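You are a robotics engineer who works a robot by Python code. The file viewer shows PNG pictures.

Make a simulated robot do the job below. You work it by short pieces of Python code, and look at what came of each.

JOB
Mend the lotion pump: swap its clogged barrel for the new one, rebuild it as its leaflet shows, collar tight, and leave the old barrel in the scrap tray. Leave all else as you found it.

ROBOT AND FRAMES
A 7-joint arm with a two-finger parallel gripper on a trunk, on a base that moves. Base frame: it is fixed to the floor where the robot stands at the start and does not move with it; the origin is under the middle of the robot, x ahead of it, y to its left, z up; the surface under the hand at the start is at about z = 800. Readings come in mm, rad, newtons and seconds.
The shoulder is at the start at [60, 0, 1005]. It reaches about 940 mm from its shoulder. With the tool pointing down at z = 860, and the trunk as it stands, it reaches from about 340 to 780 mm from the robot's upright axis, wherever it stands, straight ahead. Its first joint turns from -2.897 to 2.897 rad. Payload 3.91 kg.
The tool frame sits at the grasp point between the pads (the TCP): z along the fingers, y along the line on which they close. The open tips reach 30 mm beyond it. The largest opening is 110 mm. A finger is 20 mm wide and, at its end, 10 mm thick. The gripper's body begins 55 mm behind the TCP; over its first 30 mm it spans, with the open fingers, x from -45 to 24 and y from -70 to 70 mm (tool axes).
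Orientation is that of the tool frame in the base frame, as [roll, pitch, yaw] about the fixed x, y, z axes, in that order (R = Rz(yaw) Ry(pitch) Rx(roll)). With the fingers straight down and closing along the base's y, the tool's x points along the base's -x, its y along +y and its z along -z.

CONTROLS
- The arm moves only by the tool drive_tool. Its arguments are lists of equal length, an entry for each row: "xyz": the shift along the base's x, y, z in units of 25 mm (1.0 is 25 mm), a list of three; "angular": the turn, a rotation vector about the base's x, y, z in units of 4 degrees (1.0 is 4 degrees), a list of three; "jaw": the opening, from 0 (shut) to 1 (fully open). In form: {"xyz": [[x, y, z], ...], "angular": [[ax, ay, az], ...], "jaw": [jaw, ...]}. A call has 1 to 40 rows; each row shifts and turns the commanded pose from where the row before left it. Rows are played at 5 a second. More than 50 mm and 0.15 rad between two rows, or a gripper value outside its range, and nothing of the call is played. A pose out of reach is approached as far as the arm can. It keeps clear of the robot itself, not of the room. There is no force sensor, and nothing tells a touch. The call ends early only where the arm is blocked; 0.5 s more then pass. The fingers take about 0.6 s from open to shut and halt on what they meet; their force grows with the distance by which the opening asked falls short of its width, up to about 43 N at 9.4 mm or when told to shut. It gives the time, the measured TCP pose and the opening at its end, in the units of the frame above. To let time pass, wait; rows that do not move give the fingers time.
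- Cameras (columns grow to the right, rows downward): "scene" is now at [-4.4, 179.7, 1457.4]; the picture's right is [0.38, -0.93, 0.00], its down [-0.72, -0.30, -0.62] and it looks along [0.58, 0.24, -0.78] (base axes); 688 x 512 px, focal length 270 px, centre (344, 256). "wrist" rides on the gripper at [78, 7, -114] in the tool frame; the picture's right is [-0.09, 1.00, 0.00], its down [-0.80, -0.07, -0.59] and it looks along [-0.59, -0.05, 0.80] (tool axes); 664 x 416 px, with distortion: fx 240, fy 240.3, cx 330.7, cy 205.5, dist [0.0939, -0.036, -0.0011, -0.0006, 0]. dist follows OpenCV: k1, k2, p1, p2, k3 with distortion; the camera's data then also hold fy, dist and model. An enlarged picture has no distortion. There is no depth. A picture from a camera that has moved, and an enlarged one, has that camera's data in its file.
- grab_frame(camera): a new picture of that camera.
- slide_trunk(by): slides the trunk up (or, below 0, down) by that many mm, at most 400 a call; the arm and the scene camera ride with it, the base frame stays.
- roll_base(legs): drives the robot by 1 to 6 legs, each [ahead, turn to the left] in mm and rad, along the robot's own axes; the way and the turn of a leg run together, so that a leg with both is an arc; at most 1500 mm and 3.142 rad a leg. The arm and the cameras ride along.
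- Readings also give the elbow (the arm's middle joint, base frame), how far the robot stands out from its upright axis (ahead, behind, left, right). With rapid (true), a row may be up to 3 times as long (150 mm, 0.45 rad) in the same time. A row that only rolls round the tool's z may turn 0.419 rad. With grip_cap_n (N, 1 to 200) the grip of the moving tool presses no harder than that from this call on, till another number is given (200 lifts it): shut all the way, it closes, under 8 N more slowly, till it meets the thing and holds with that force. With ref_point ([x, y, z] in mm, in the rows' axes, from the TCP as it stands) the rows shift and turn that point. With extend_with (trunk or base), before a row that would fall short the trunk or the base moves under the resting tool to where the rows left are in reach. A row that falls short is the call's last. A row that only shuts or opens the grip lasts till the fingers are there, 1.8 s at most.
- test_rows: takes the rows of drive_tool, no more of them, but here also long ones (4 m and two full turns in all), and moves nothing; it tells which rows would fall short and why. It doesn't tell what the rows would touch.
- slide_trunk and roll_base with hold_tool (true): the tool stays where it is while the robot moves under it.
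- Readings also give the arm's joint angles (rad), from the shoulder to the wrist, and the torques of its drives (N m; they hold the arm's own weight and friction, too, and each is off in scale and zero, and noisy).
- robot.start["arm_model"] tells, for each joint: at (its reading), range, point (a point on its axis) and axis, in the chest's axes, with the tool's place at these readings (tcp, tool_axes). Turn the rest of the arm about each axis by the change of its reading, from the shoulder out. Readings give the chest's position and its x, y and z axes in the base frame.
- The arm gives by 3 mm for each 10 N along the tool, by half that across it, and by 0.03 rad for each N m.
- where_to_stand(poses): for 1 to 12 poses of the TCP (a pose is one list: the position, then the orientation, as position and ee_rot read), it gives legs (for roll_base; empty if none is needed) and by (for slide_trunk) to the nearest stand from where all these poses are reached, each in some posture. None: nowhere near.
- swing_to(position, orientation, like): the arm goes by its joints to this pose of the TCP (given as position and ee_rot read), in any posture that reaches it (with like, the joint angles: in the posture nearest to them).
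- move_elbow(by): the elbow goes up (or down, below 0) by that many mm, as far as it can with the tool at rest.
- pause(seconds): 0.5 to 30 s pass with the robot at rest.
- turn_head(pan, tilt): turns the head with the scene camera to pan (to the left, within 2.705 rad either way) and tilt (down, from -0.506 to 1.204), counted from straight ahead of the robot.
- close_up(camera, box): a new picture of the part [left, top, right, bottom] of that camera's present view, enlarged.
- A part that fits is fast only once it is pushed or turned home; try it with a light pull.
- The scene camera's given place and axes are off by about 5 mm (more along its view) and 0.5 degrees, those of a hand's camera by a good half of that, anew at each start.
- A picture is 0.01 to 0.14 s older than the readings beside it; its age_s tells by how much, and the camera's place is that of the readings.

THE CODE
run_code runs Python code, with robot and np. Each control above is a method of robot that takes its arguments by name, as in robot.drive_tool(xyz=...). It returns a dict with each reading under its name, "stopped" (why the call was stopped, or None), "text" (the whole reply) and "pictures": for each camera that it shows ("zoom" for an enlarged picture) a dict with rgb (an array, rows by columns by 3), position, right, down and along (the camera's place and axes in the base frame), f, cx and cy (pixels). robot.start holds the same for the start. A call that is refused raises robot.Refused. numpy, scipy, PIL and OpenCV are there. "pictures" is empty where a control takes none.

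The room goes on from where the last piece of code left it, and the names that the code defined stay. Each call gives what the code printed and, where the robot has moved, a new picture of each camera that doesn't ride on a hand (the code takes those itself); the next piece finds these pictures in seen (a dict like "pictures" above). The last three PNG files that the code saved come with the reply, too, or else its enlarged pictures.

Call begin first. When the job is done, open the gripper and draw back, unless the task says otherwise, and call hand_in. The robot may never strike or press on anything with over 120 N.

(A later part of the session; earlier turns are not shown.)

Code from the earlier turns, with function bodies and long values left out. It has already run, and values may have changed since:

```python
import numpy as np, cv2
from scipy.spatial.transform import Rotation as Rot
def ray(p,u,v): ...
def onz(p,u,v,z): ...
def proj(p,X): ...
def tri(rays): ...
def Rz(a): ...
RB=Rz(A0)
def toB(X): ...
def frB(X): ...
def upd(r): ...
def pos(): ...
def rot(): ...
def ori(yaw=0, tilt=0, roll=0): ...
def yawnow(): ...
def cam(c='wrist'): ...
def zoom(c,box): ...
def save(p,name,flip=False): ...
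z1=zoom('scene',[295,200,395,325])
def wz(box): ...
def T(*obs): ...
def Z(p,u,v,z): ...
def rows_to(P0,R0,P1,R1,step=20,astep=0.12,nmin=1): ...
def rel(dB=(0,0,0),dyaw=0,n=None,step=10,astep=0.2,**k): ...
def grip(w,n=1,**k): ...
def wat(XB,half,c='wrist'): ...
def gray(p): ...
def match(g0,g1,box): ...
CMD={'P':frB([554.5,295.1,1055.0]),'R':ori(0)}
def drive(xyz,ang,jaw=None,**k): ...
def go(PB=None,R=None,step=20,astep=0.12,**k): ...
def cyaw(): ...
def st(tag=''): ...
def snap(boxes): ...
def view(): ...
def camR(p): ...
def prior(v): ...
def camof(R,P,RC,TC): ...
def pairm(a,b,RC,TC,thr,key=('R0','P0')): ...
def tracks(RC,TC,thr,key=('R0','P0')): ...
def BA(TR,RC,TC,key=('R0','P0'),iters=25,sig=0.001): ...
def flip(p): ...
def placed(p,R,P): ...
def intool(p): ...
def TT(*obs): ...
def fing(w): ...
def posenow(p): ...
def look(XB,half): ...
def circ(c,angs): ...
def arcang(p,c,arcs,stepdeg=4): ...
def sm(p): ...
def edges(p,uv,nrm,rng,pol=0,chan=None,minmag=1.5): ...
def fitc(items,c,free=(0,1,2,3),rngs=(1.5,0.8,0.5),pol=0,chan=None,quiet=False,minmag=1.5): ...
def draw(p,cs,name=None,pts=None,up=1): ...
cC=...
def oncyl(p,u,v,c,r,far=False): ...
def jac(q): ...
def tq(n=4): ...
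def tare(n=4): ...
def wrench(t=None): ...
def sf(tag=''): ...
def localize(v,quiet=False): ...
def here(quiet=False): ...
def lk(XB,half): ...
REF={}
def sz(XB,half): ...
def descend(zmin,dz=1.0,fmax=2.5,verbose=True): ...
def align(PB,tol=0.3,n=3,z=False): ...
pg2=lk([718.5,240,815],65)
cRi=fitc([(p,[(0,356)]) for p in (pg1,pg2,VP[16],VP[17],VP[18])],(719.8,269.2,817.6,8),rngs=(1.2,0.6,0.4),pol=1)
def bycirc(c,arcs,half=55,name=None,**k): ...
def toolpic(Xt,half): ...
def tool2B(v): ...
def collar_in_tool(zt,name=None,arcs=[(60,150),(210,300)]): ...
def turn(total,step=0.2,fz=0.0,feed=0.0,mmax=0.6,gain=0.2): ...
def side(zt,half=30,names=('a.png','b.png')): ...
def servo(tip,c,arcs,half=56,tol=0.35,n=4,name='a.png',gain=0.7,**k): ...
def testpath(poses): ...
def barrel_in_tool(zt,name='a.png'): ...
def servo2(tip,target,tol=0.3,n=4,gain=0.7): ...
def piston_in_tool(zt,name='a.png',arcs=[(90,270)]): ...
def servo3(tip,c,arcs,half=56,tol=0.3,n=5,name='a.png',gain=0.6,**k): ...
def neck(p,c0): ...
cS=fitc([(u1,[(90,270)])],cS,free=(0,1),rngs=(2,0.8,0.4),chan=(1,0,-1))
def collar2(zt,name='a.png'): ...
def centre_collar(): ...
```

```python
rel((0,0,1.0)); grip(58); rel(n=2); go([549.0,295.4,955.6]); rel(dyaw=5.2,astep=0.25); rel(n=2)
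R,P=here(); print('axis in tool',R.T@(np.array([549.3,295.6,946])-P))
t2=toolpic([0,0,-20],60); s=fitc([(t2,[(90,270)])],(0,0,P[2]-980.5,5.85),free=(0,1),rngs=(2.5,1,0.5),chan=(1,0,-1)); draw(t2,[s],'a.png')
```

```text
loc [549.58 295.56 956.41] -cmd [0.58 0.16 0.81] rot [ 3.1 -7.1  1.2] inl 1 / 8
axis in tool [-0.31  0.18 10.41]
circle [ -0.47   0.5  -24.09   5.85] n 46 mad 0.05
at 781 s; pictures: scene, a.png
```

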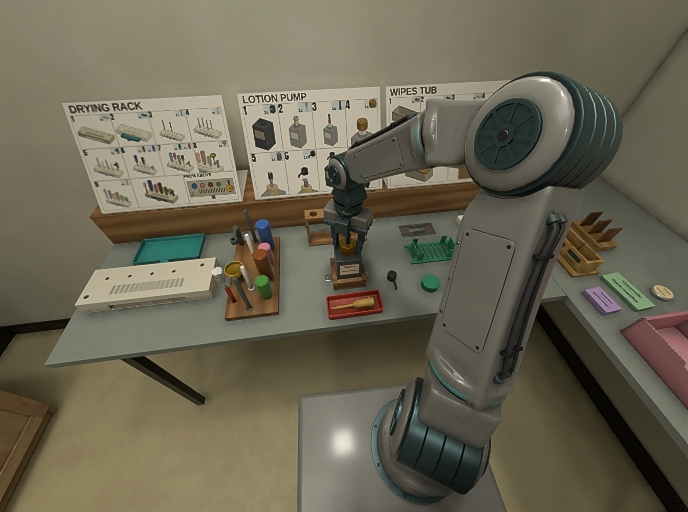

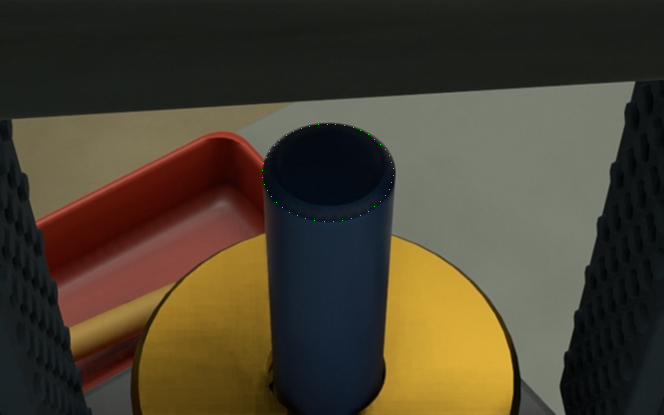

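```python
tare(); grip(47); grip(0); rel(n=3); sf('shut')
cp0=toolpic([0,0,20],75)
res=turn(-3.75,step=0.25,fz=-1.5,feed=0.48,gain=0.12,mmax=0.2); print(res)
if res is None: print(turn(-1.4,step=0.07,fz=-1.0,feed=0.48,gain=0.08,mmax=0.4))
save(cp0,'a.png'); save(toolpic([0,0,20],75),'b.png'); save(sz([549,295.5,935],40),'c.png')
```

```text
shut cmd [549.  295.4 955.6] yaw 2.60 err [-0.7  0.3  0.3] rerr [ 2 -7  2] w 41.9 F [-0.3  0.6 -0. ] M [ 0.03 -0.14  0.02] 
 cmd [549.  295.4 955.3] yaw 2.35 err [-1.   0.1  0.5] rerr [ 2 -9  5] w 41.9 F [0.1 0.4 0.2] M [ 0.28 -0.11  0.05] 
 cmd [549.   295.4  954.98] yaw 2.10 err [-1.3 -0.   0.7] rerr [ 2 -8  3] w 41.9 F [ 0.5 -0.   0.1] M [ 0.28 -0.02  0.06] 
 cmd [549.   295.4  954.66] yaw 1.85 err [-0.3 -0.7  1.2] rerr [-2 -8  6] w 41.9 F [ 0.6 -0.7  0.2] M [ 0.3  -0.01  0.03] 
 cmd [549.   295.4  954.33] yaw 1.60 err [-0.3 -0.7  1.6] rerr [-5 -6  3] w 41.9 F [ 3.   1.6 -2.2] M [ 0.08 -0.03 -0.07] 
 cmd [549.  295.4 954.3] yaw 1.35 err [-0.2 -0.5  1.5] rerr [-7 -1  2] w 41.9 F [ 3.5  1.1 -1.4] M [0.27 0.12 0.01] 
 cmd [549.   295.4  954.17] yaw 1.10 err [-0.2 -0.4  1.6] rerr [-6  1  2] w 41.9 F [ 3.1  0.9 -1.6] M [ 0.25  0.06 -0.03] 
 cmd [549.   295.4  954.06] yaw 0.85 err [-0.2 -0.2  1.6] rerr [-9  5  5] w 41.9 F [ 2.4 -0.2 -3.8] M [ 0.5  -0.12 -0.  ] 
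 cmd [549.   295.4  954.22] yaw 0.60 err [-1.4 -0.2  0.8] rerr [-8  8  6] w 41.9 F [ 1.3 -1.3 -1.3] M [ 0.33 -0.28 -0.06] 
 cmd [549.   295.4  954.08] yaw 0.35 err [-1.5  0.2  0.5] rerr [-8  6  5] w 41.9 F [ 1.3 -2.6 -1.2] M [ 0.48 -0.13 -0.01] 
 cmd [549.   295.4  953.93] yaw 0.10 err [-1.6  0.4  0.6] rerr [-8 10  4] w 41.9 F [ 1.6 -3.1 -0.9] M [ 0.51 -0.19 -0.01] 
 cmd [549.   295.4  953.74] yaw -0.15 err [-1.9  0.7  0.6] rerr [-7  7  2] w 41.9 F [ 2.2 -2.9 -0.6] M [ 0.83 -0.29  0.04] 
 cmd [549.   295.4  953.51] yaw -0.40 err [0.7 2.  1.2] rerr [-4  7  7] w 41.9 F [ 1.9 -3.7 -0.1] M [ 0.54 -0.38 -0.06] 
 cmd [549.   295.4  953.22] yaw -0.65 err [0.8 2.2 1.4] rerr [-4  9  3] w 41.9 F [-0.3 -5.3 -0.5] M [ 0.49 -0.51 -0.06] 
 cmd [549.   295.4  952.98] yaw -0.90 err [1.  2.4 1.4] rerr [ 0 10  5] w 41.9 F [ 0.1 -6.2  0. ] M [ 0.77 -0.31 -0.02] 
 cmd [549.   295.4  952.68] yaw -1.15 err [0.5 2.5 1.1] rerr [1 9 5] w 41.9 F [-0.2 -5.2 -0.5] M [ 0.64 -0.43 -0.08] 
None
 cmd [549.   295.4  952.61] yaw -1.22 err [0.6 2.3 1.2] rerr [3 9 7] w 41.9 F [-0.1 -6.  -0.2] M [ 0.62 -0.46 -0.09] 
 cmd [549.   295.4  952.51] yaw -1.29 err [0.7 2.5 1.3] rerr [3 7 8] w 41.9 F [-0.1 -6.2 -0.2] M [ 0.75 -0.39 -0.05] 
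 cmd [549.   295.4  952.42] yaw -1.36 err [0.8 2.1 1.4] rerr [5 8 5] w 41.9 F [-0.4 -6.8 -0.3] M [ 0.58 -0.43 -0.07] 
 cmd [549.   295.4  952.33] yaw -1.43 err [0.9 2.2 1.4] rerr [4 5 3] w 41.9 F [-0.8 -6.1 -0.2] M [ 0.7  -0.62 -0.04] 
 cmd [549.   295.4  952.23] yaw -1.50 err [-0.1  2.   2.1] rerr [5 7 5] w 41.9 F [-2.3 -5.8  0.1] M [ 0.69 -0.43 -0.05] 
 cmd [549.   295.4  952.11] yaw -1.57 err [-0.2  0.4  1.6] rerr [10  6  6] w 41.9 F [-0.3 -5.6  0.1] M [ 0.42  0.09 -0.08] 
 cmd [549.   295.4  951.99] yaw -1.64 err [-0.2  0.8  1.5] rerr [6 6 5] w 41.9 F [-2.1 -6.2  0.1] M [ 0.63 -0.41 -0.06] 
 cmd [549.   295.4  951.86] yaw -1.71 err [1.2 0.5 1.5] rerr [8 6 6] w 41.9 F [-3.1 -6.1 -0.1] M [ 0.57 -0.64 -0.05] 
 cmd [549.   295.4  951.76] yaw -1.78 err [1.2 0.6 1.5] rerr [5 6 2] w 41.9 F [-1.3 -5.3 -0.3] M [ 0.71 -0.21 -0.09] 
 cmd [549.   295.4  951.67] yaw -1.85 err [1.3 0.6 1.6] rerr [7 4 7] w 41.9 F [-2.4 -6.2 -1.9] M [ 0.73 -0.42 -0.15] 
 cmd [549.   295.4  951.71] yaw -1.92 err [1.4 0.5 1.6] rerr [8 6 4] w 41.9 F [-1.2 -5.9 -2.2] M [ 0.75 -0.17 -0.16] 
 cmd [549.   295.4  951.78] yaw -1.99 err [1.5 0.4 1.4] rerr [10  4  7] w 41.9 F [-0.6 -5.9 -2.4] M [ 0.9  -0.02 -0.16] 
 cmd [549.   295.4  951.85] yaw -2.06 err [1.5 0.4 1.3] rerr [9 2 8] w 41.9 F [-2.7 -6.  -2.1] M [ 0.46 -0.67 -0.29] 
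 cmd [549.   295.4  951.91] yaw -2.13 err [1.6 0.4 1.3] rerr [13  2 10] w 41.9 F [-1.2 -5.9 -0.2] M [ 0.85 -0.15 -0.26] 
 cmd [549.   295.4  951.81] yaw -2.20 err [1.7 0.2 1.3] rerr [12  2 10] w 41.9 F [-0.9 -6.5 -0. ] M [ 1.   -0.01 -0.24] 
 cmd [549.  295.4 951.7] yaw -2.27 err [-0.8  1.3  1.9] rerr [ 8 -2 22] w 42.0 F [-2.  -5.2  0. ] M [ 0.63 -0.56 -0.64] 
limit
at 816 s; pictures: scene, a.png, b.png, c.png
```

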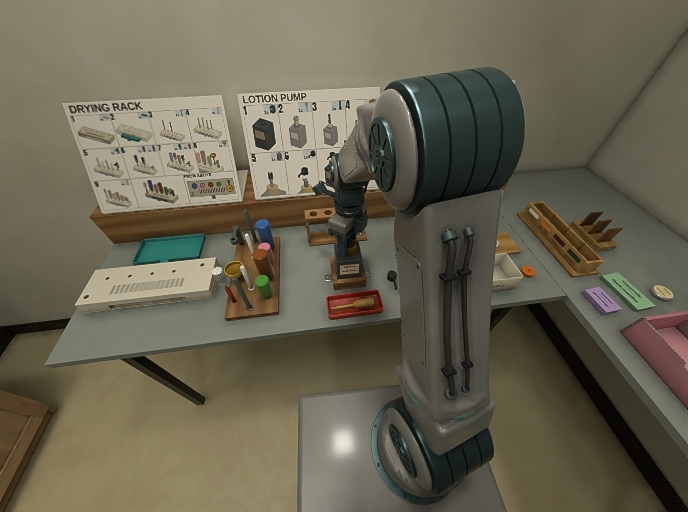

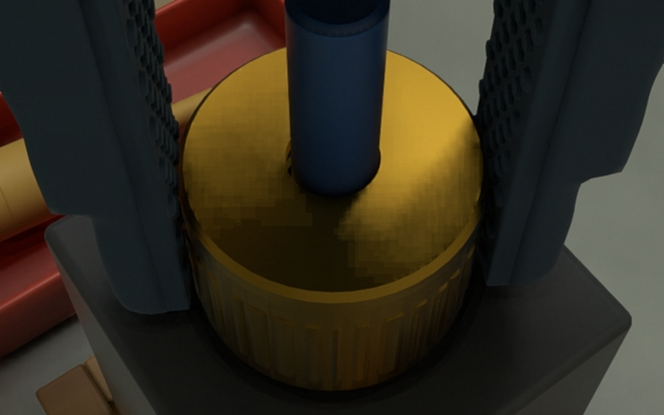

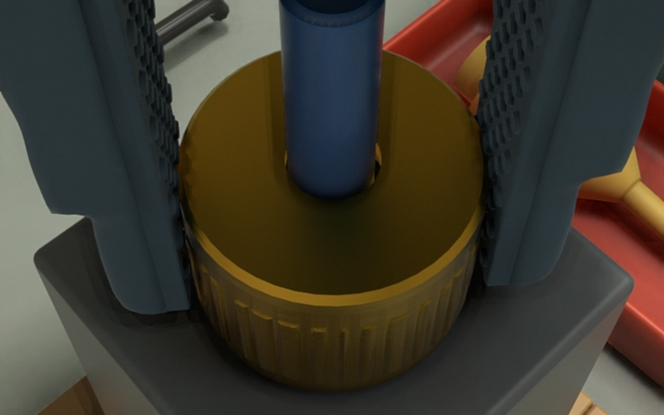

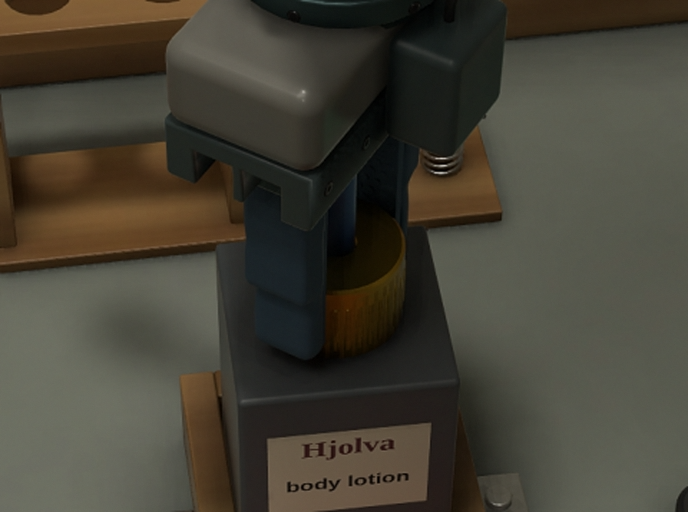

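```python
rel((0,0.4,0),dyaw=-0.015); rel(); sf(); print(wrench(tq(3))[5])
cp1=toolpic([0,0,20],75); save(cp1,'a.png')
rel(dyaw=0.018); rel(); sf()
grip(47); grip(58); rel(n=2); sf()
rel((0,0,70),step=8); rel(dyaw=-cyaw(),astep=0.22); go([549.2,295.5,1025],ori(0)); here()
u1=lk([549,295.6,945],70)
cC3=fitc([(u1,[(70,140),(220,290)])],cC,free=(0,1),chan=(-1,0,1))
cS=fitc([(u1,[(90,270)])],cS,free=(0,1),rngs=(2,0.8,0.4),chan=(1,0,-1))
draw(u1,[cC3,cS],'b.png')
zz=zoom('scene',[295,200,395,325]); save(zz,'c.png')
print('label',match(gray(z1),gray(zz),[315,255,410,312]),'collar low edge',match(gray(z1),gray(zz),[322,198,392,235]))
```

```text
cmd [549.  295.8 951.7] yaw -2.28 err [-0.8  1.   1.8] rerr [ 8 -5 18] w 41.9 F [-1.  -4.4 -2.2] M [ 0.93 -0.2  -0.53] 
-0.579572267057515
 cmd [549.  295.8 951.7] yaw -2.27 err [-0.8  1.   1.8] rerr [ 9 -3  0] w 41.9 F [-1.3 -4.2 -2.7] M [ 0.76 -0.43 -0.09] 
 cmd [549.  295.8 951.7] yaw -2.27 err [1.  1.2 1.8] rerr [ 9 -3  0] w 58.0 F [-2.2 -3.9  2.5] M [ 0.77 -0.45 -0.01] 
loc [ 550.54  296.27 1025.3 ] -cmd [1.34 0.77 0.3 ] rot [ 0.2  6.4 -1. ] inl 131 / 186
circle [549.44 295.59 943.3   21.53] n 36 mad 0.05
circle [549.03 295.73 980.7    5.85] n 46 mad 0.03
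label (array([-0.88, -0.03], dtype=float32), 0.9697819352149963) collar low edge (array([4.08, 0.39], dtype=float32), 0.6573399901390076)
at 826 s; pictures: scene, a.png, b.png, c.png
```

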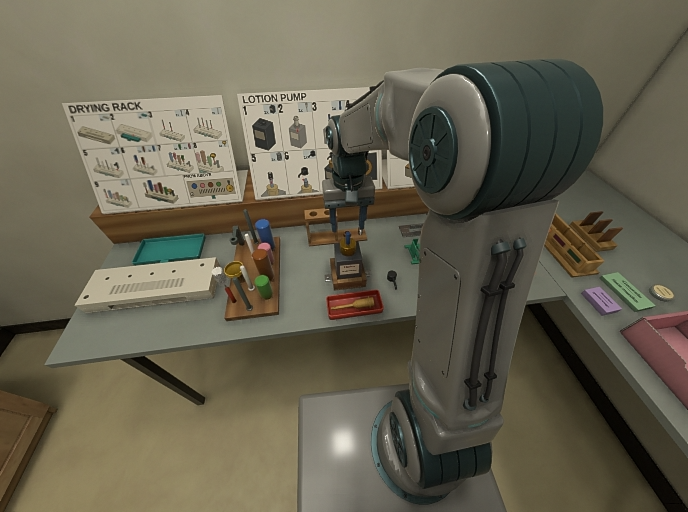

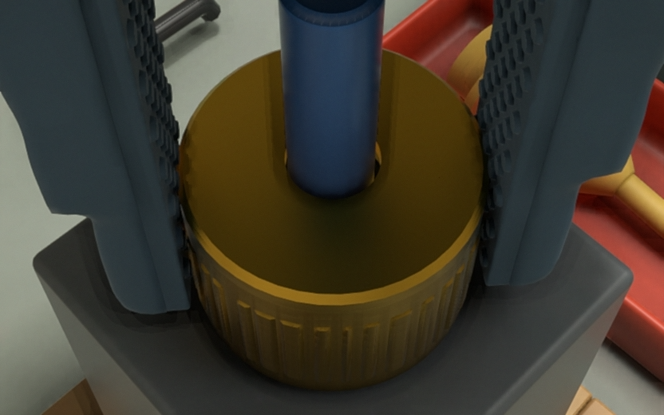

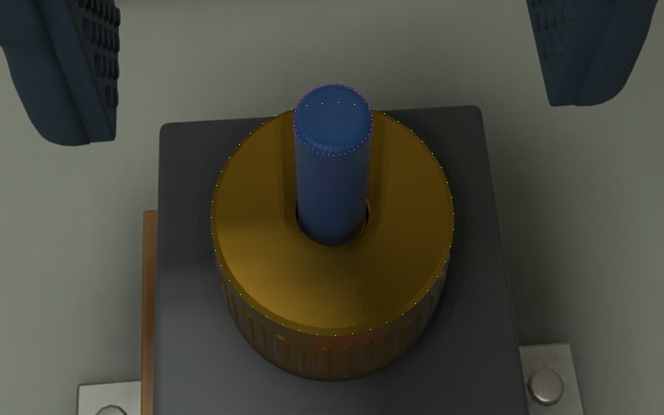

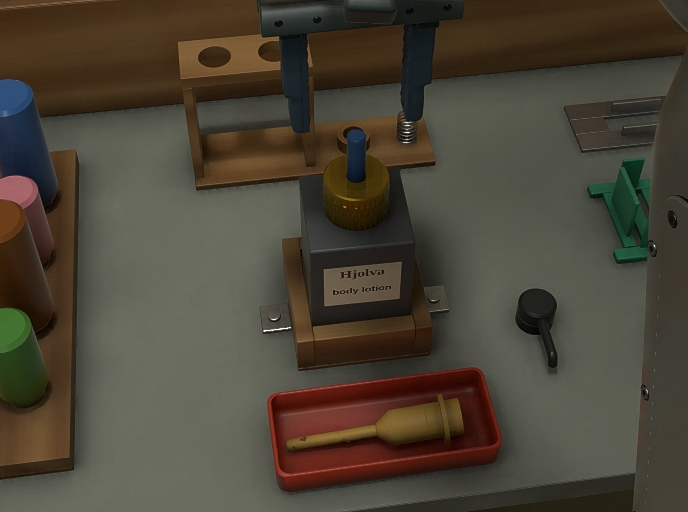

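```python
go([548.6,295.2,990],step=10); go([548.6,295.2,952.5],step=6)
servo2((0,0,15),(549.4,295.6),tol=0.4,n=2); tare(); grip(47); grip(0); rel(n=3); sf('shut')
k0=toolpic([0,0,25],90); save(k0,'a.png')
for i in range(7):
    rel(dyaw=-0.02); rel(); m=wrench(tq(2))[5]; sf('%.2f'%m)
    if abs(m)>0.9: break
k1=toolpic([0,0,25],90); save(k1,'b.png')
```

```text
tip [550.03 296.54 937.58] off [0.63 0.94] P-cmd [1.54 1.33 0.08]
  tip [549.52 295.08 937.53] off [ 0.12 -0.52] P-cmd [1.46 0.53 0.03]
  tip [548.62 294.86 937.39] off [-0.78 -0.74] P-cmd [ 0.63 -0.06 -0.12]
shut cmd [548.08 294.91 952.5 ] yaw 0.00 err [0.3 0.1 0.2] rerr [0 6 2] w 41.3 F [0.2 0.2 0.1] M [-0.09  0.   -0.04] 
-0.46 cmd [548.08 294.91 952.5 ] yaw -0.02 err [0.3 0.  0.2] rerr [-2  7 16] w 41.3 F [-0.4 -1.9  2.8] M [-0.08  0.01 -0.47] 
-1.12 cmd [548.08 294.91 952.5 ] yaw -0.04 err [0.4 0.1 0.2] rerr [ 0 10 33] w 41.2 F [1.1 0.8 2.7] M [-0.25  0.09 -1.15]
at 838 s; pictures: scene, a.png, b.png
```

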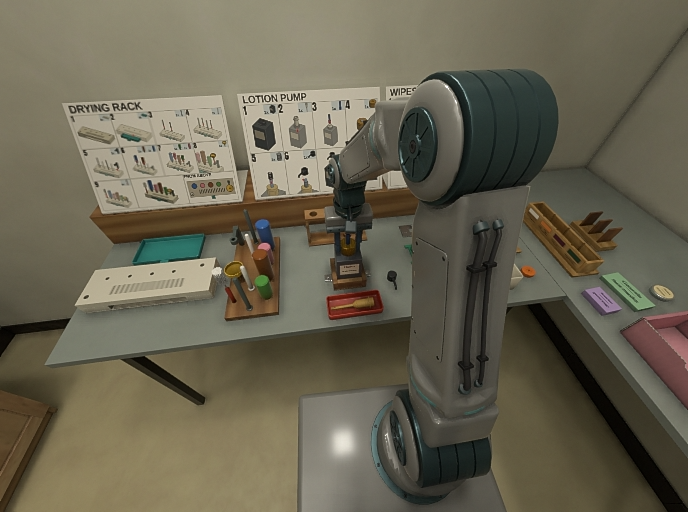

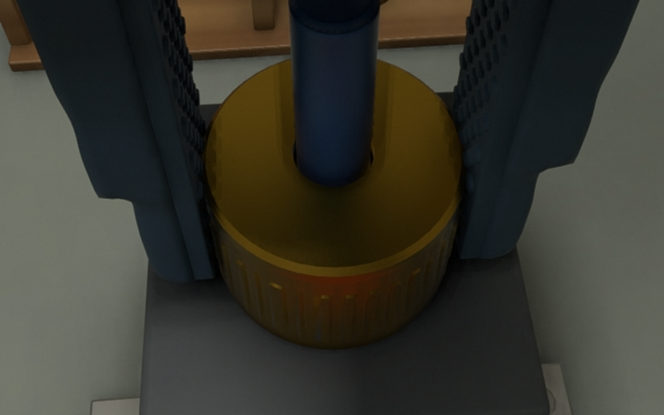

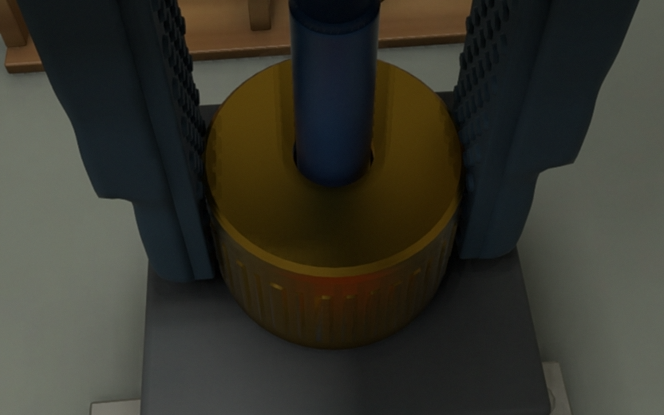

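```python
rel(dyaw=0.022); rel(); sf()
grip(47); grip(58); rel(n=2); rel((0,0,80),step=8)
go([549,295,1035],ori(0)); go([718,224.4,1035]); grip(27); go([718,224.4,900],step=15); go([718,224.4,872],step=8)
P=bycirc(cRi,[(0,356)],70,None,pol=1)
p=lk([718.9,224.6,820],56)
spt=fitc([(p,[(-50,50),(100,260)])],(718.9,224.6,829.3,8.6),free=(0,1),rngs=(1.5,0.8,0.4),pol=0); draw(p,[spt,(spt[0],spt[1],807.2,8.6)],'a.png')
```

```text
cmd [548.08 294.91 952.5 ] yaw -0.02 err [0.4 0.1 0.2] rerr [ 0 10 11] w 41.2 F [-0.1 -0.   2.8] M [ 0.12 -0.19 -0.31] 
tool at [718.   224.49 871.81] -cmd [-0.    0.09 -0.19]
circle [717.89 225.44 829.3    8.6 ] n 56 mad 0.17
at 851 s; pictures: scene, a.png
```

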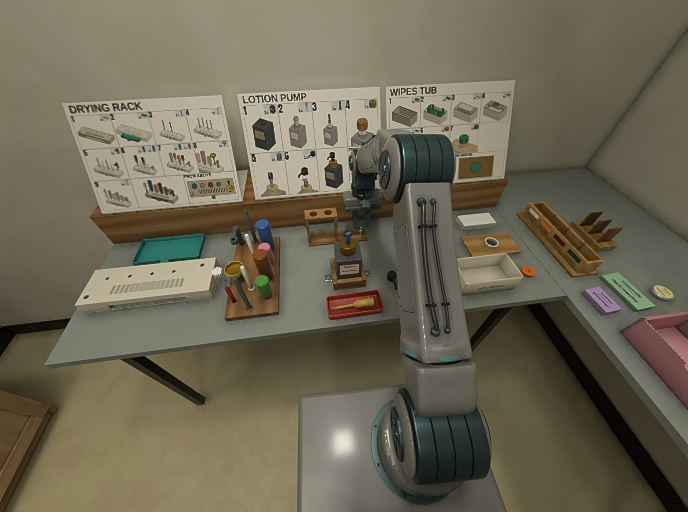

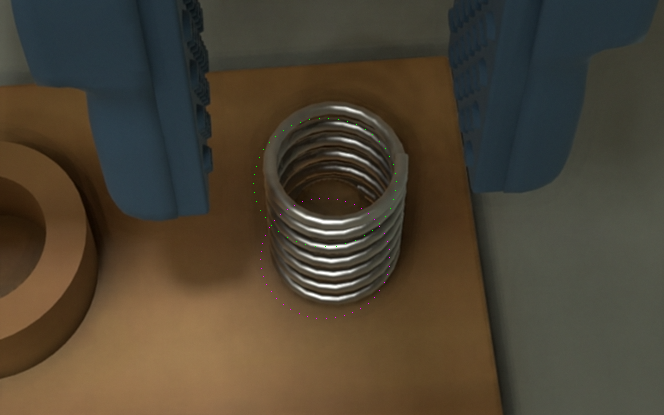

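```python
print(onz(p,335,162,829.5))
go([719.0,224.3,856],step=6); go([719.0,224.3,844.2],step=4)
P=bycirc(cRi,[(0,356)],70,None,pol=1); tare()
grip(22); grip(0,grip_cap_n=15); rel(n=3); sf('shut')
for i in range(3):
    rel((0,0,5),n=2); rel(); sf()
rel((0,0,30),step=8); go([719,222,1040],step=15); go([549.0,295.4,1045],step=15); here()
t=toolpic([0,0,26],56); SPT=t
draw(t,[(0,0,14.5,8.7),(0,0,36.5,8.7)],'c.png')
tt=intool(pg2); print(proj(tt,[[0,0,26]]))
SD=side(25,26)
```

```text
[720.12 223.96 829.5 ]
tool at [719.27 224.85 844.3 ] -cmd [0.27 0.55 0.1 ]
shut cmd [719.  224.3 844.2] yaw 0.00 err [ 0.1 -0.8 -0.4] rerr [-3  8  1] w 17.6 F [0.1 0.1 0.1] M [-0.02  0.03  0.01] 
 cmd [719.  224.3 849.2] yaw 0.00 err [ 0.6 -1.1  1.1] rerr [-3  8  1] w 17.6 F [ 0.9  0.1 -0.3] M [-0.02  0.19 -0.  ] 
 cmd [719.  224.3 854.2] yaw 0.00 err [0.6 0.7 0.4] rerr [-3  8  1] w 17.6 F [ 3.4 -0.1 -0.6] M [0.01 0.72 0.01] 
 cmd [719.  224.3 859.2] yaw 0.00 err [1.  0.4 0.7] rerr [-3  8  1] w 17.6 F [ 1.9  0.2 -0.5] M [-0.03  0.36  0.01] 
loc [ 548.97  295.65 1046.34] -cmd [-0.03  0.25  1.34] rot [-1.8  8.5  0.9] inl 150 / 213
[[444.04 148.18]]
at 876 s; pictures: scene, c.png, a.png, b.png
```

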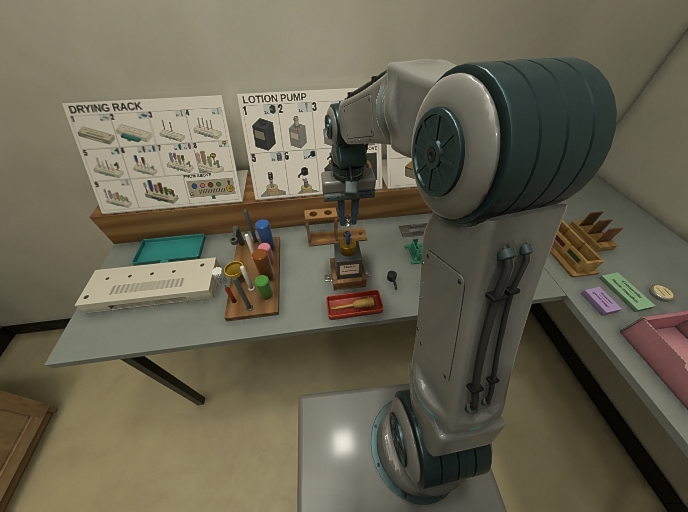

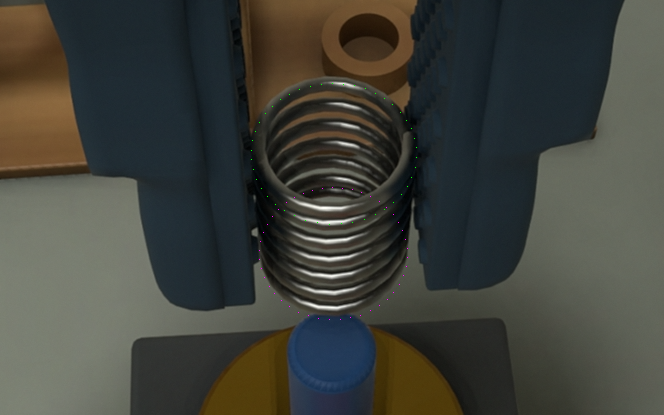

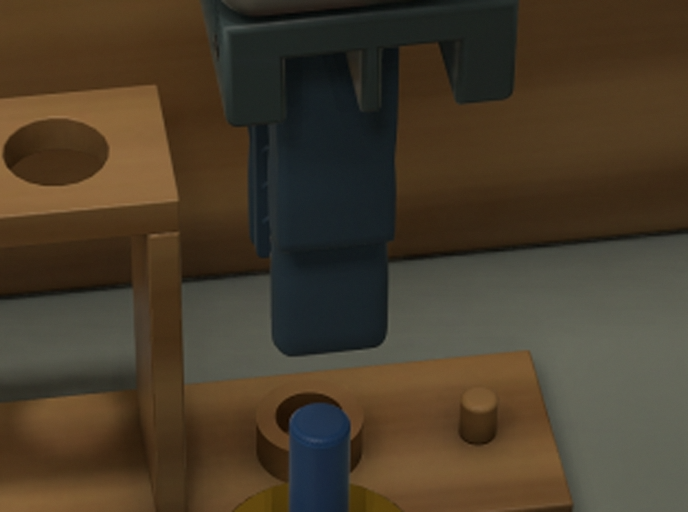

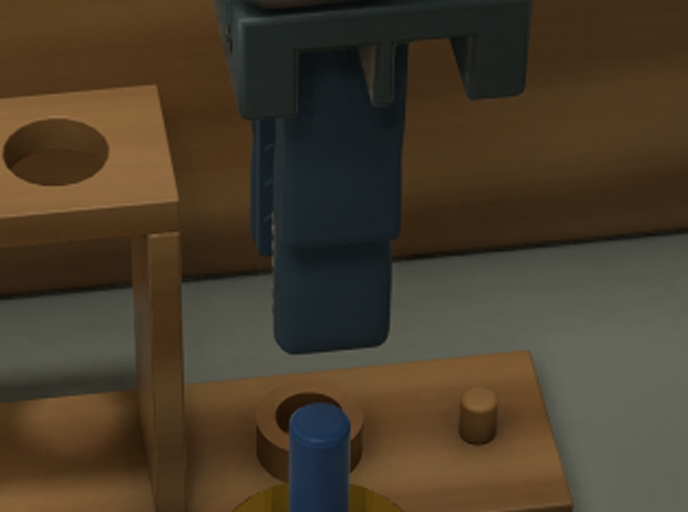

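```python
a=intool(pg2); b=SPT
print('then: far top',onz(a,443,38,14.5),'bottom near',onz(a,446,246,37))
print('now : far top',onz(b,333,76,14.5),'bottom near',onz(b,333,316,37))
r0=REF['spring_shut']; print('stem in tool then', r0['TR'].T@(np.array([549.4,296.1,960])-r0['TP']))
print('top ring centre now',onz(b,335,143,14.9),'then',onz(a,443,95,14.9))
```

```text
then: far top [-9.26 -0.66 14.5 ] bottom near [ 8.46  0.46 37.  ]
now : far top [-9.6 -0.8 14.5] bottom near [ 8.03  0.7  37.  ]
stem in tool then [-0.17 -0.04 23.9 ]
top ring centre now [-1.22 -0.29 14.9 ] then [-1.05  0.05 14.9 ]
at 876 s; pictures: none, as the robot has not moved
```

```python
CMD['R']=Rot.from_rotvec(RB@np.array([-0.001,0.007,0])).as_matrix()@CMD['R']
go([548.6,295.4,1035],ori(0),step=5); here()
p=lk([549,295.6,975],56); cS=fitc([(p,[(-100,100)])],cS,free=(0,1),quiet=True) if False else cS
go([548.4,295.4,1023],step=4)
servo2((-0.7,0,38),cS,tol=0.3,n=4); tare()
save(toolpic([0,0,30],56),'a.png')
print(descend(1008,dz=1,fmax=1.8))
save(toolpic([0,0,30],56),'b.png')
```

```text
loc [ 549.64  296.73 1036.37] -cmd [1.04 1.33 1.37] rot [-5.1 -1.7 -0.2] inl 142 / 220
  tip [550.23 295.84 986.  ] off [1.21 0.11] P-cmd [1.09 0.63 1.  ]
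  tip [549.26 296.11 985.85] off [0.23 0.38] P-cmd [0.95 0.98 0.85]
  tip [549.3  296.19 985.78] off [0.27 0.46] P-cmd [1.15 1.34 0.78]
  tip [549.18 296.13 985.78] off [0.15 0.4 ] P-cmd [1.22 1.59 0.78]
  tip [549.19 295.19 985.67] off [ 0.17 -0.54] P-cmd [1.34 0.94 0.67]
 cmd [ 547.09  294.45 1022.  ] yaw 0.00 err [1.5 0.7 0.2] rerr [-6 -3 -1] w 17.6 F [-0.7 -0.4 -0.1] M [ 0.1  -0.14  0.  ] 
 cmd [ 547.09  294.45 1021.  ] yaw 0.00 err [ 0.9  1.2 -0.2] rerr [-6 -3 -1] w 17.6 F [-0.1 -0.2 -0.3] M [ 0.05 -0.02  0.  ] 
 cmd [ 547.09  294.45 1020.  ] yaw 0.00 err [ 1.4 -0.8 -0.3] rerr [-6 -3 -1] w 17.6 F [ 0.  -0.1 -0.3] M [ 0.02 -0.01  0.02] 
 cmd [ 547.09  294.45 1019.  ] yaw 0.00 err [ 1.1 -0.9 -1. ] rerr [-6 -3 -1] w 17.6 F [-0.5 -0.4 -0.1] M [ 0.11 -0.14  0.03] 
 cmd [ 547.09  294.45 1018.  ] yaw 0.00 err [ 1.3  0.4 -0. ] rerr [-6 -3 -1] w 17.6 F [-1.1  0.  -0.3] M [-0.02 -0.25  0.  ] 
 cmd [ 547.09  294.45 1017.  ] yaw 0.00 err [1.3 0.3 1.1] rerr [-6 -3 -1] w 17.6 F [-0.2 -0.2  0.2] M [ 0.02 -0.05 -0.01] 
 cmd [ 547.09  294.45 1016.  ] yaw 0.00 err [ 1.1 -0.3  0.9] rerr [-6 -3 -1] w 17.6 F [-0.6 -0.1 -0. ] M [ 0.04 -0.09  0.02] 
 cmd [ 547.09  294.45 1015.  ] yaw 0.00 err [1.6 0.9 0.6] rerr [-6 -3 -1] w 17.6 F [ 1.3  0.5 -0.6] M [-0.12  0.18 -0.01] 
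 cmd [ 547.09  294.45 1014.  ] yaw 0.00 err [1.7 1.1 1.4] rerr [-6 -3 -1] w 17.6 F [-0.5 -0.3 -0. ] M [ 0.08 -0.08  0.03] 
 cmd [ 547.09  294.45 1013.  ] yaw 0.00 err [ 0.4  1.  -0. ] rerr [-6 -1 -1] w 17.6 F [-2.  -0.5  0.2] M [ 0.13 -0.39  0.03] 
 cmd [ 547.09  294.45 1012.  ] yaw 0.00 err [ 1.7  1.5 -0.2] rerr [-6 -1 -1] w 17.6 F [-0.8 -0.4  0.1] M [ 0.09 -0.16  0.02] 
 cmd [ 547.09  294.45 1011.  ] yaw 0.00 err [2.  1.4 0.4] rerr [-6 -1 -1] w 17.6 F [-1.3 -0.2  0. ] M [ 0.06 -0.27  0.01] 
 cmd [ 547.09  294.45 1010.  ] yaw 0.00 err [2.1 1.4 1.5] rerr [-6 -3 -1] w 17.6 F [-0.5 -0.1  0. ] M [ 0.06 -0.13  0.02] 
 cmd [ 547.09  294.45 1009.  ] yaw 0.00 err [ 1.2  1.5 -0. ] rerr [-6 -1 -1] w 17.6 F [-1.5 -0.2 -0.1] M [ 0.03 -0.32 -0.01] 
 cmd [ 547.09  294.45 1008.  ] yaw 0.00 err [2.1 1.  0.2] rerr [-6 -1 -1] w 17.6 F [-1.4 -0.2  0.2] M [ 0.06 -0.29  0.01] 
end
at 895 s; pictures: scene, a.png, b.png
```

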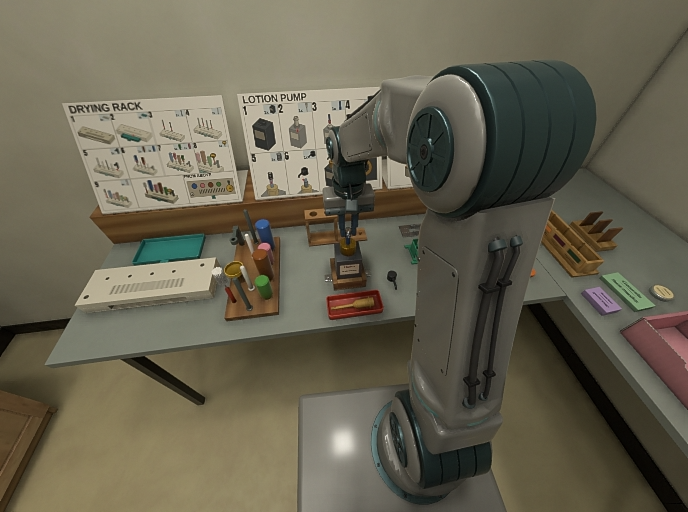

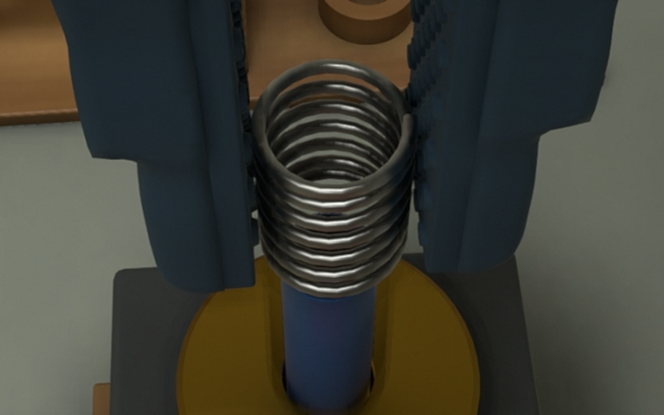

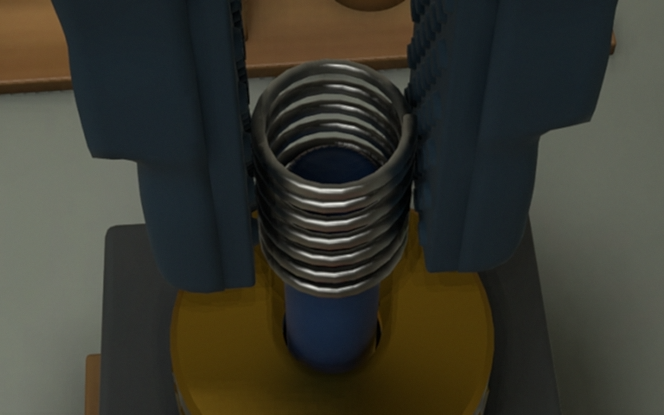

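```python
tare(); print(descend(988,dz=2.5,fmax=2.5)); tare(); print(descend(980,dz=1,fmax=1.8))
rel((0,0,0.6)); grip(22); grip(34); rel(n=2); save(toolpic([0,0,22],56),'a.png')
rel((0,0,45),step=6); here(); u1=lk([549,295.6,965],56)
cS=fitc([(u1,[(120,240)]),],cS,free=(0,1),rngs=(1.2,0.8,0.4),chan=(1,0,-1)); draw(u1,[cS],'b.png')
rel((-45,0,0),step=15); here(); u2=lk([549,295.6,965],56)
cS=fitc([(u1,[(90,270)]),(u2,[(90,270)])],cS,free=(0,1,2),rngs=(1.2,0.8,0.4),chan=(1,0,-1)); draw(u2,[cS],'c.png')
```

```text
cmd [ 547.09  294.45 1005.5 ] yaw 0.00 err [0.7 2.4 0.6] rerr [-6 -3 -1] w 17.6 F [-0.6 -0.1 -0.1] M [ 0.04 -0.11  0.01] 
 cmd [ 547.09  294.45 1003.  ] yaw 0.00 err [ 1.8  1.6 -0.2] rerr [-6 -3 -1] w 17.6 F [-1.3 -0.   0.1] M [ 0.01 -0.22 -0.01] 
 cmd [ 547.09  294.45 1000.5 ] yaw 0.00 err [ 1.5  1.5 -0.2] rerr [-6 -3 -1] w 17.6 F [-1.1 -0.   0.2] M [ 0.02 -0.18 -0.  ] 
 cmd [547.09 294.45 998.  ] yaw 0.00 err [ 1.9  0.7 -0. ] rerr [-6 -1 -1] w 17.6 F [-0.3  0.3  0. ] M [-0.09 -0.03 -0.01] 
 cmd [547.09 294.45 995.5 ] yaw 0.00 err [-0.3  1.4  0.6] rerr [-6 -1 -1] w 17.6 F [ 0.2  0.1 -0.3] M [0.   0.05 0.01] 
 cmd [547.09 294.45 993.  ] yaw 0.00 err [-0.3  1.7  1.3] rerr [-6 -3 -1] w 17.6 F [-0.8 -0.1  0.1] M [-0.02 -0.14 -0.  ] 
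 cmd [547.09 294.45 990.5 ] yaw 0.00 err [ 1.3  0.6 -0.1] rerr [-6 -3 -1] w 17.6 F [-1.1  0.   0.2] M [-0.03 -0.18 -0.  ] 
 cmd [547.09 294.45 988.  ] yaw 0.00 err [-0.   0.8  1. ] rerr [-6 -3 -1] w 17.6 F [-1.5 -0.1  0.1] M [ 0.02 -0.29  0.01] 
end
 cmd [547.09 294.45 987.  ] yaw 0.00 err [-0.   1.2 -0.2] rerr [-6 -1 -1] w 17.6 F [-0.  -0.1 -0.1] M [ 0.03 -0.01 -0.02] 
 cmd [547.09 294.45 986.  ] yaw 0.00 err [1.  0.2 0.3] rerr [-6 -3 -1] w 17.6 F [-0.6  0.2 -0.4] M [-0.08 -0.13 -0.01] 
 cmd [547.09 294.45 985.  ] yaw 0.00 err [ 0.8 -0.8 -0.6] rerr [-6 -1 -1] w 17.6 F [-0.8 -0.4  0.3] M [ 0.09 -0.18  0.  ] 
 cmd [547.09 294.45 984.  ] yaw 0.00 err [ 1.3 -0.2  0.7] rerr [-6 -1 -1] w 17.6 F [-0.5 -0.4 -0.2] M [ 0.08 -0.11  0.01] 
 cmd [547.09 294.45 983.  ] yaw 0.00 err [ 1.5  0.3 -0.5] rerr [-6 -3 -1] w 17.6 F [-0.3 -0.2 -0.1] M [ 0.04 -0.06 -0.02] 
 cmd [547.09 294.45 982.  ] yaw 0.00 err [1.5 0.3 0.5] rerr [-6 -3 -1] w 17.6 F [-0.2  0.1  0.2] M [-0.01 -0.03 -0.01] 
 cmd [547.09 294.45 981.  ] yaw 0.00 err [1.5 0.3 1.5] rerr [-6 -3 -1] w 17.6 F [ 0.8  0.2 -2.7] M [ 0.03  0.14 -0.  ] 
touch
loc [ 548.44  295.44 1027.14] -cmd [1.35 0.99 0.54] rot [-5.  -0.7 -0.3] inl 126 / 196
circle [549.22 295.41 980.7    5.85] n 31 mad 0.02
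loc [ 503.81  295.25 1026.41] -cmd [ 1.72  0.8  -0.19] rot [-5.7 -1.6 -0.2] inl 75 / 108
circle [549.87 295.45 979.55   5.85] n 92 mad 0.05
at 916 s; pictures: scene, a.png, b.png, c.png
```

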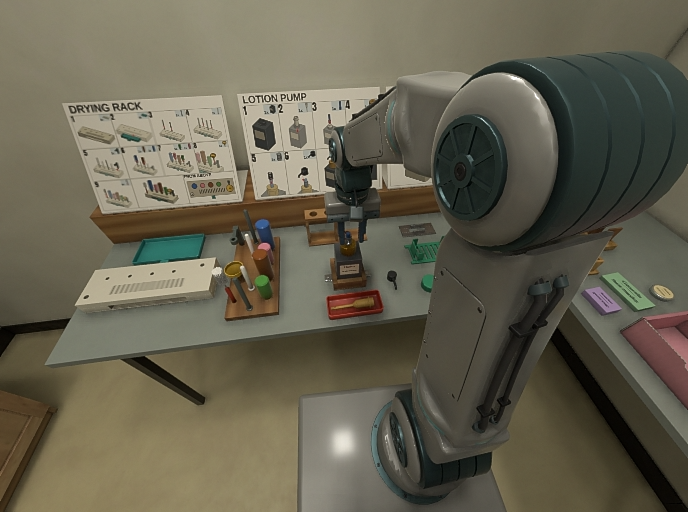

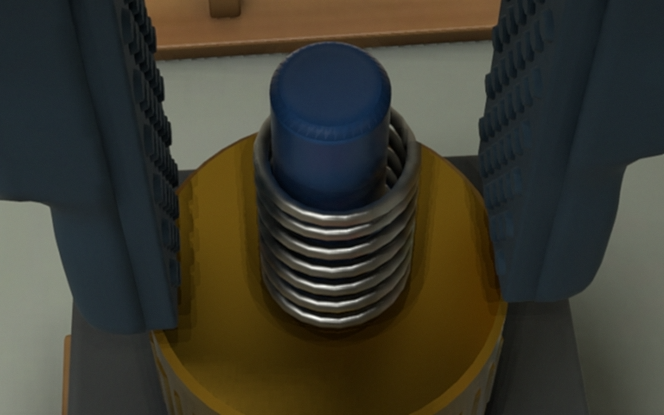

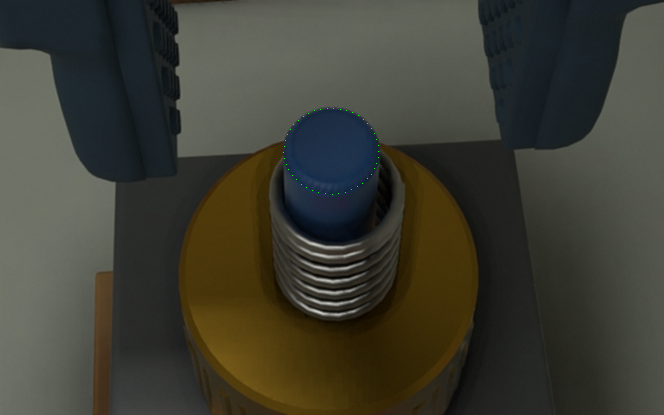

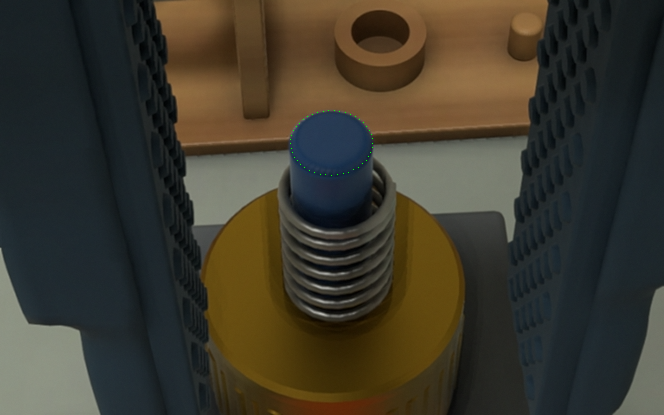

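```python
go([504,295,1040]); go([520,165,1040]); grip(45); go([520,165,880],step=15); go([520,165,845],step=8); go([520,165,832],step=4)
def head_in_tool(zt,name='a.png',arcs=[(115,245)]):
    rel(n=2); t=toolpic([5,0,zt+12],66)
    c=fitc([(t,arcs)],(0,0,zt,13.76),free=(0,1),rngs=(2.5,1.2,0.6,0.4),pol=1); draw(t,[c],name); return c,t
for i in range(3):
    z=look([520,165,815],75)['TP'][2]; print('z',z)
    c,t=head_in_tool(z-820.6)
    if max(abs(c[0]),abs(c[1]))<0.4: break
    rel(tool2B([c[0],c[1],0])*0.7)
tare(); grip(33); grip(0,grip_cap_n=35); rel(n=3); sf('shut')
c,t=head_in_tool(z-820.6,'b.png',[(130,230)])
```

```text
z 832.787050424535
circle [ 0.36 -0.79 12.19 13.76] n 33 mad 0.06
z 832.2711404299197
circle [ 0.58  0.2  11.67 13.76] n 33 mad 0.06
z 832.2683428806483
circle [ 0.6   0.19 11.67 13.76] n 33 mad 0.06
shut cmd [518.92 164.72 832.  ] yaw 0.00 err [-0.4  1.  -0.2] rerr [-6 -1  2] w 26.7 F [-0.1 -0.3 -0.3] M [ 0.04 -0.02 -0.  ] 
circle [ 1.44  0.18 11.67 13.76] n 26 mad 0.08
at 931 s; pictures: scene, a.png, b.png
```

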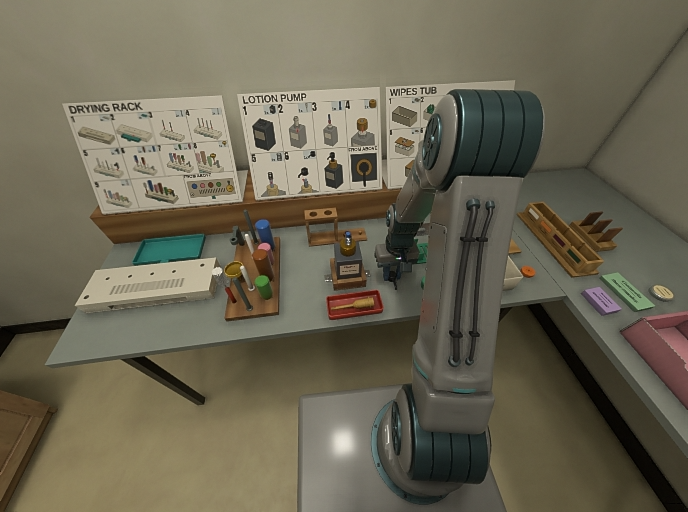

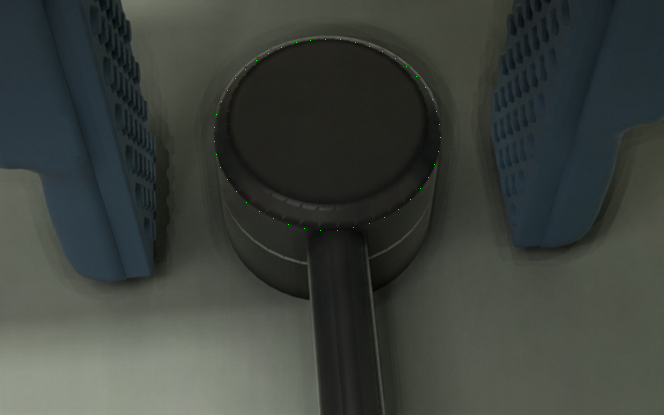

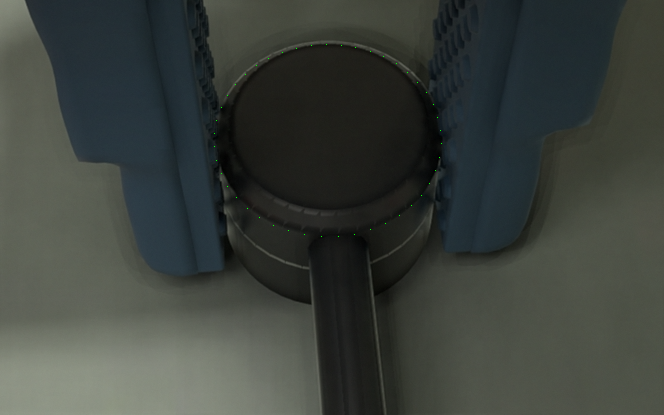

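```python
rel((0,0,30),step=6); go([519,165,1045]); go([549.5,294.5,1045]); go([549.5,294.5,1030],step=6); here()
t=toolpic([5,0,24],66); r0=intool(REF['head_shut'])
def hfit(t):
    c=fitc([(t,[(130,230)])],(0,0,11.7,13.76),free=(0,1),rngs=(2.5,1.2,0.6,0.4),pol=1)
    s=fitc([(t,[(-65,-22),(22,65)])],(c[0],c[1],22.0,14),free=(0,1),rngs=(1.2,0.6,0.4),pol=1)
    b=fitc([(t,[(-60,-25),(25,60)])],(c[0],c[1],32.1,14),free=(0,1),rngs=(1.2,0.6,0.4),pol=1)
    return c,s,b
f0=hfit(r0); f1=hfit(t); draw(r0,f0,'a.png'); draw(t,f1,'b.png')
save(toolpic([25,0,25],110),'c.png')
```

```text
loc [ 550.69  296.09 1031.06] -cmd [1.19 1.59 1.06] rot [-4.6 -0.8  0.4] inl 135 / 194
circle [-1.01 -0.19 11.7  13.76] n 26 mad 0.05
circle [-1.64 -0.12 22.   14.  ] n 19 mad 0.02
circle [-1.22  0.1  32.1  14.  ] n 6 mad 0.04
circle [ 1.34 -0.31 11.7  13.76] n 26 mad 0.07
circle [ 0.03 -0.04 22.   14.  ] n 19 mad 0.03
circle [ 0.33  0.04 32.1  14.  ] n 11 mad 0.03
at 938 s; pictures: scene, a.png, b.png, c.png
```

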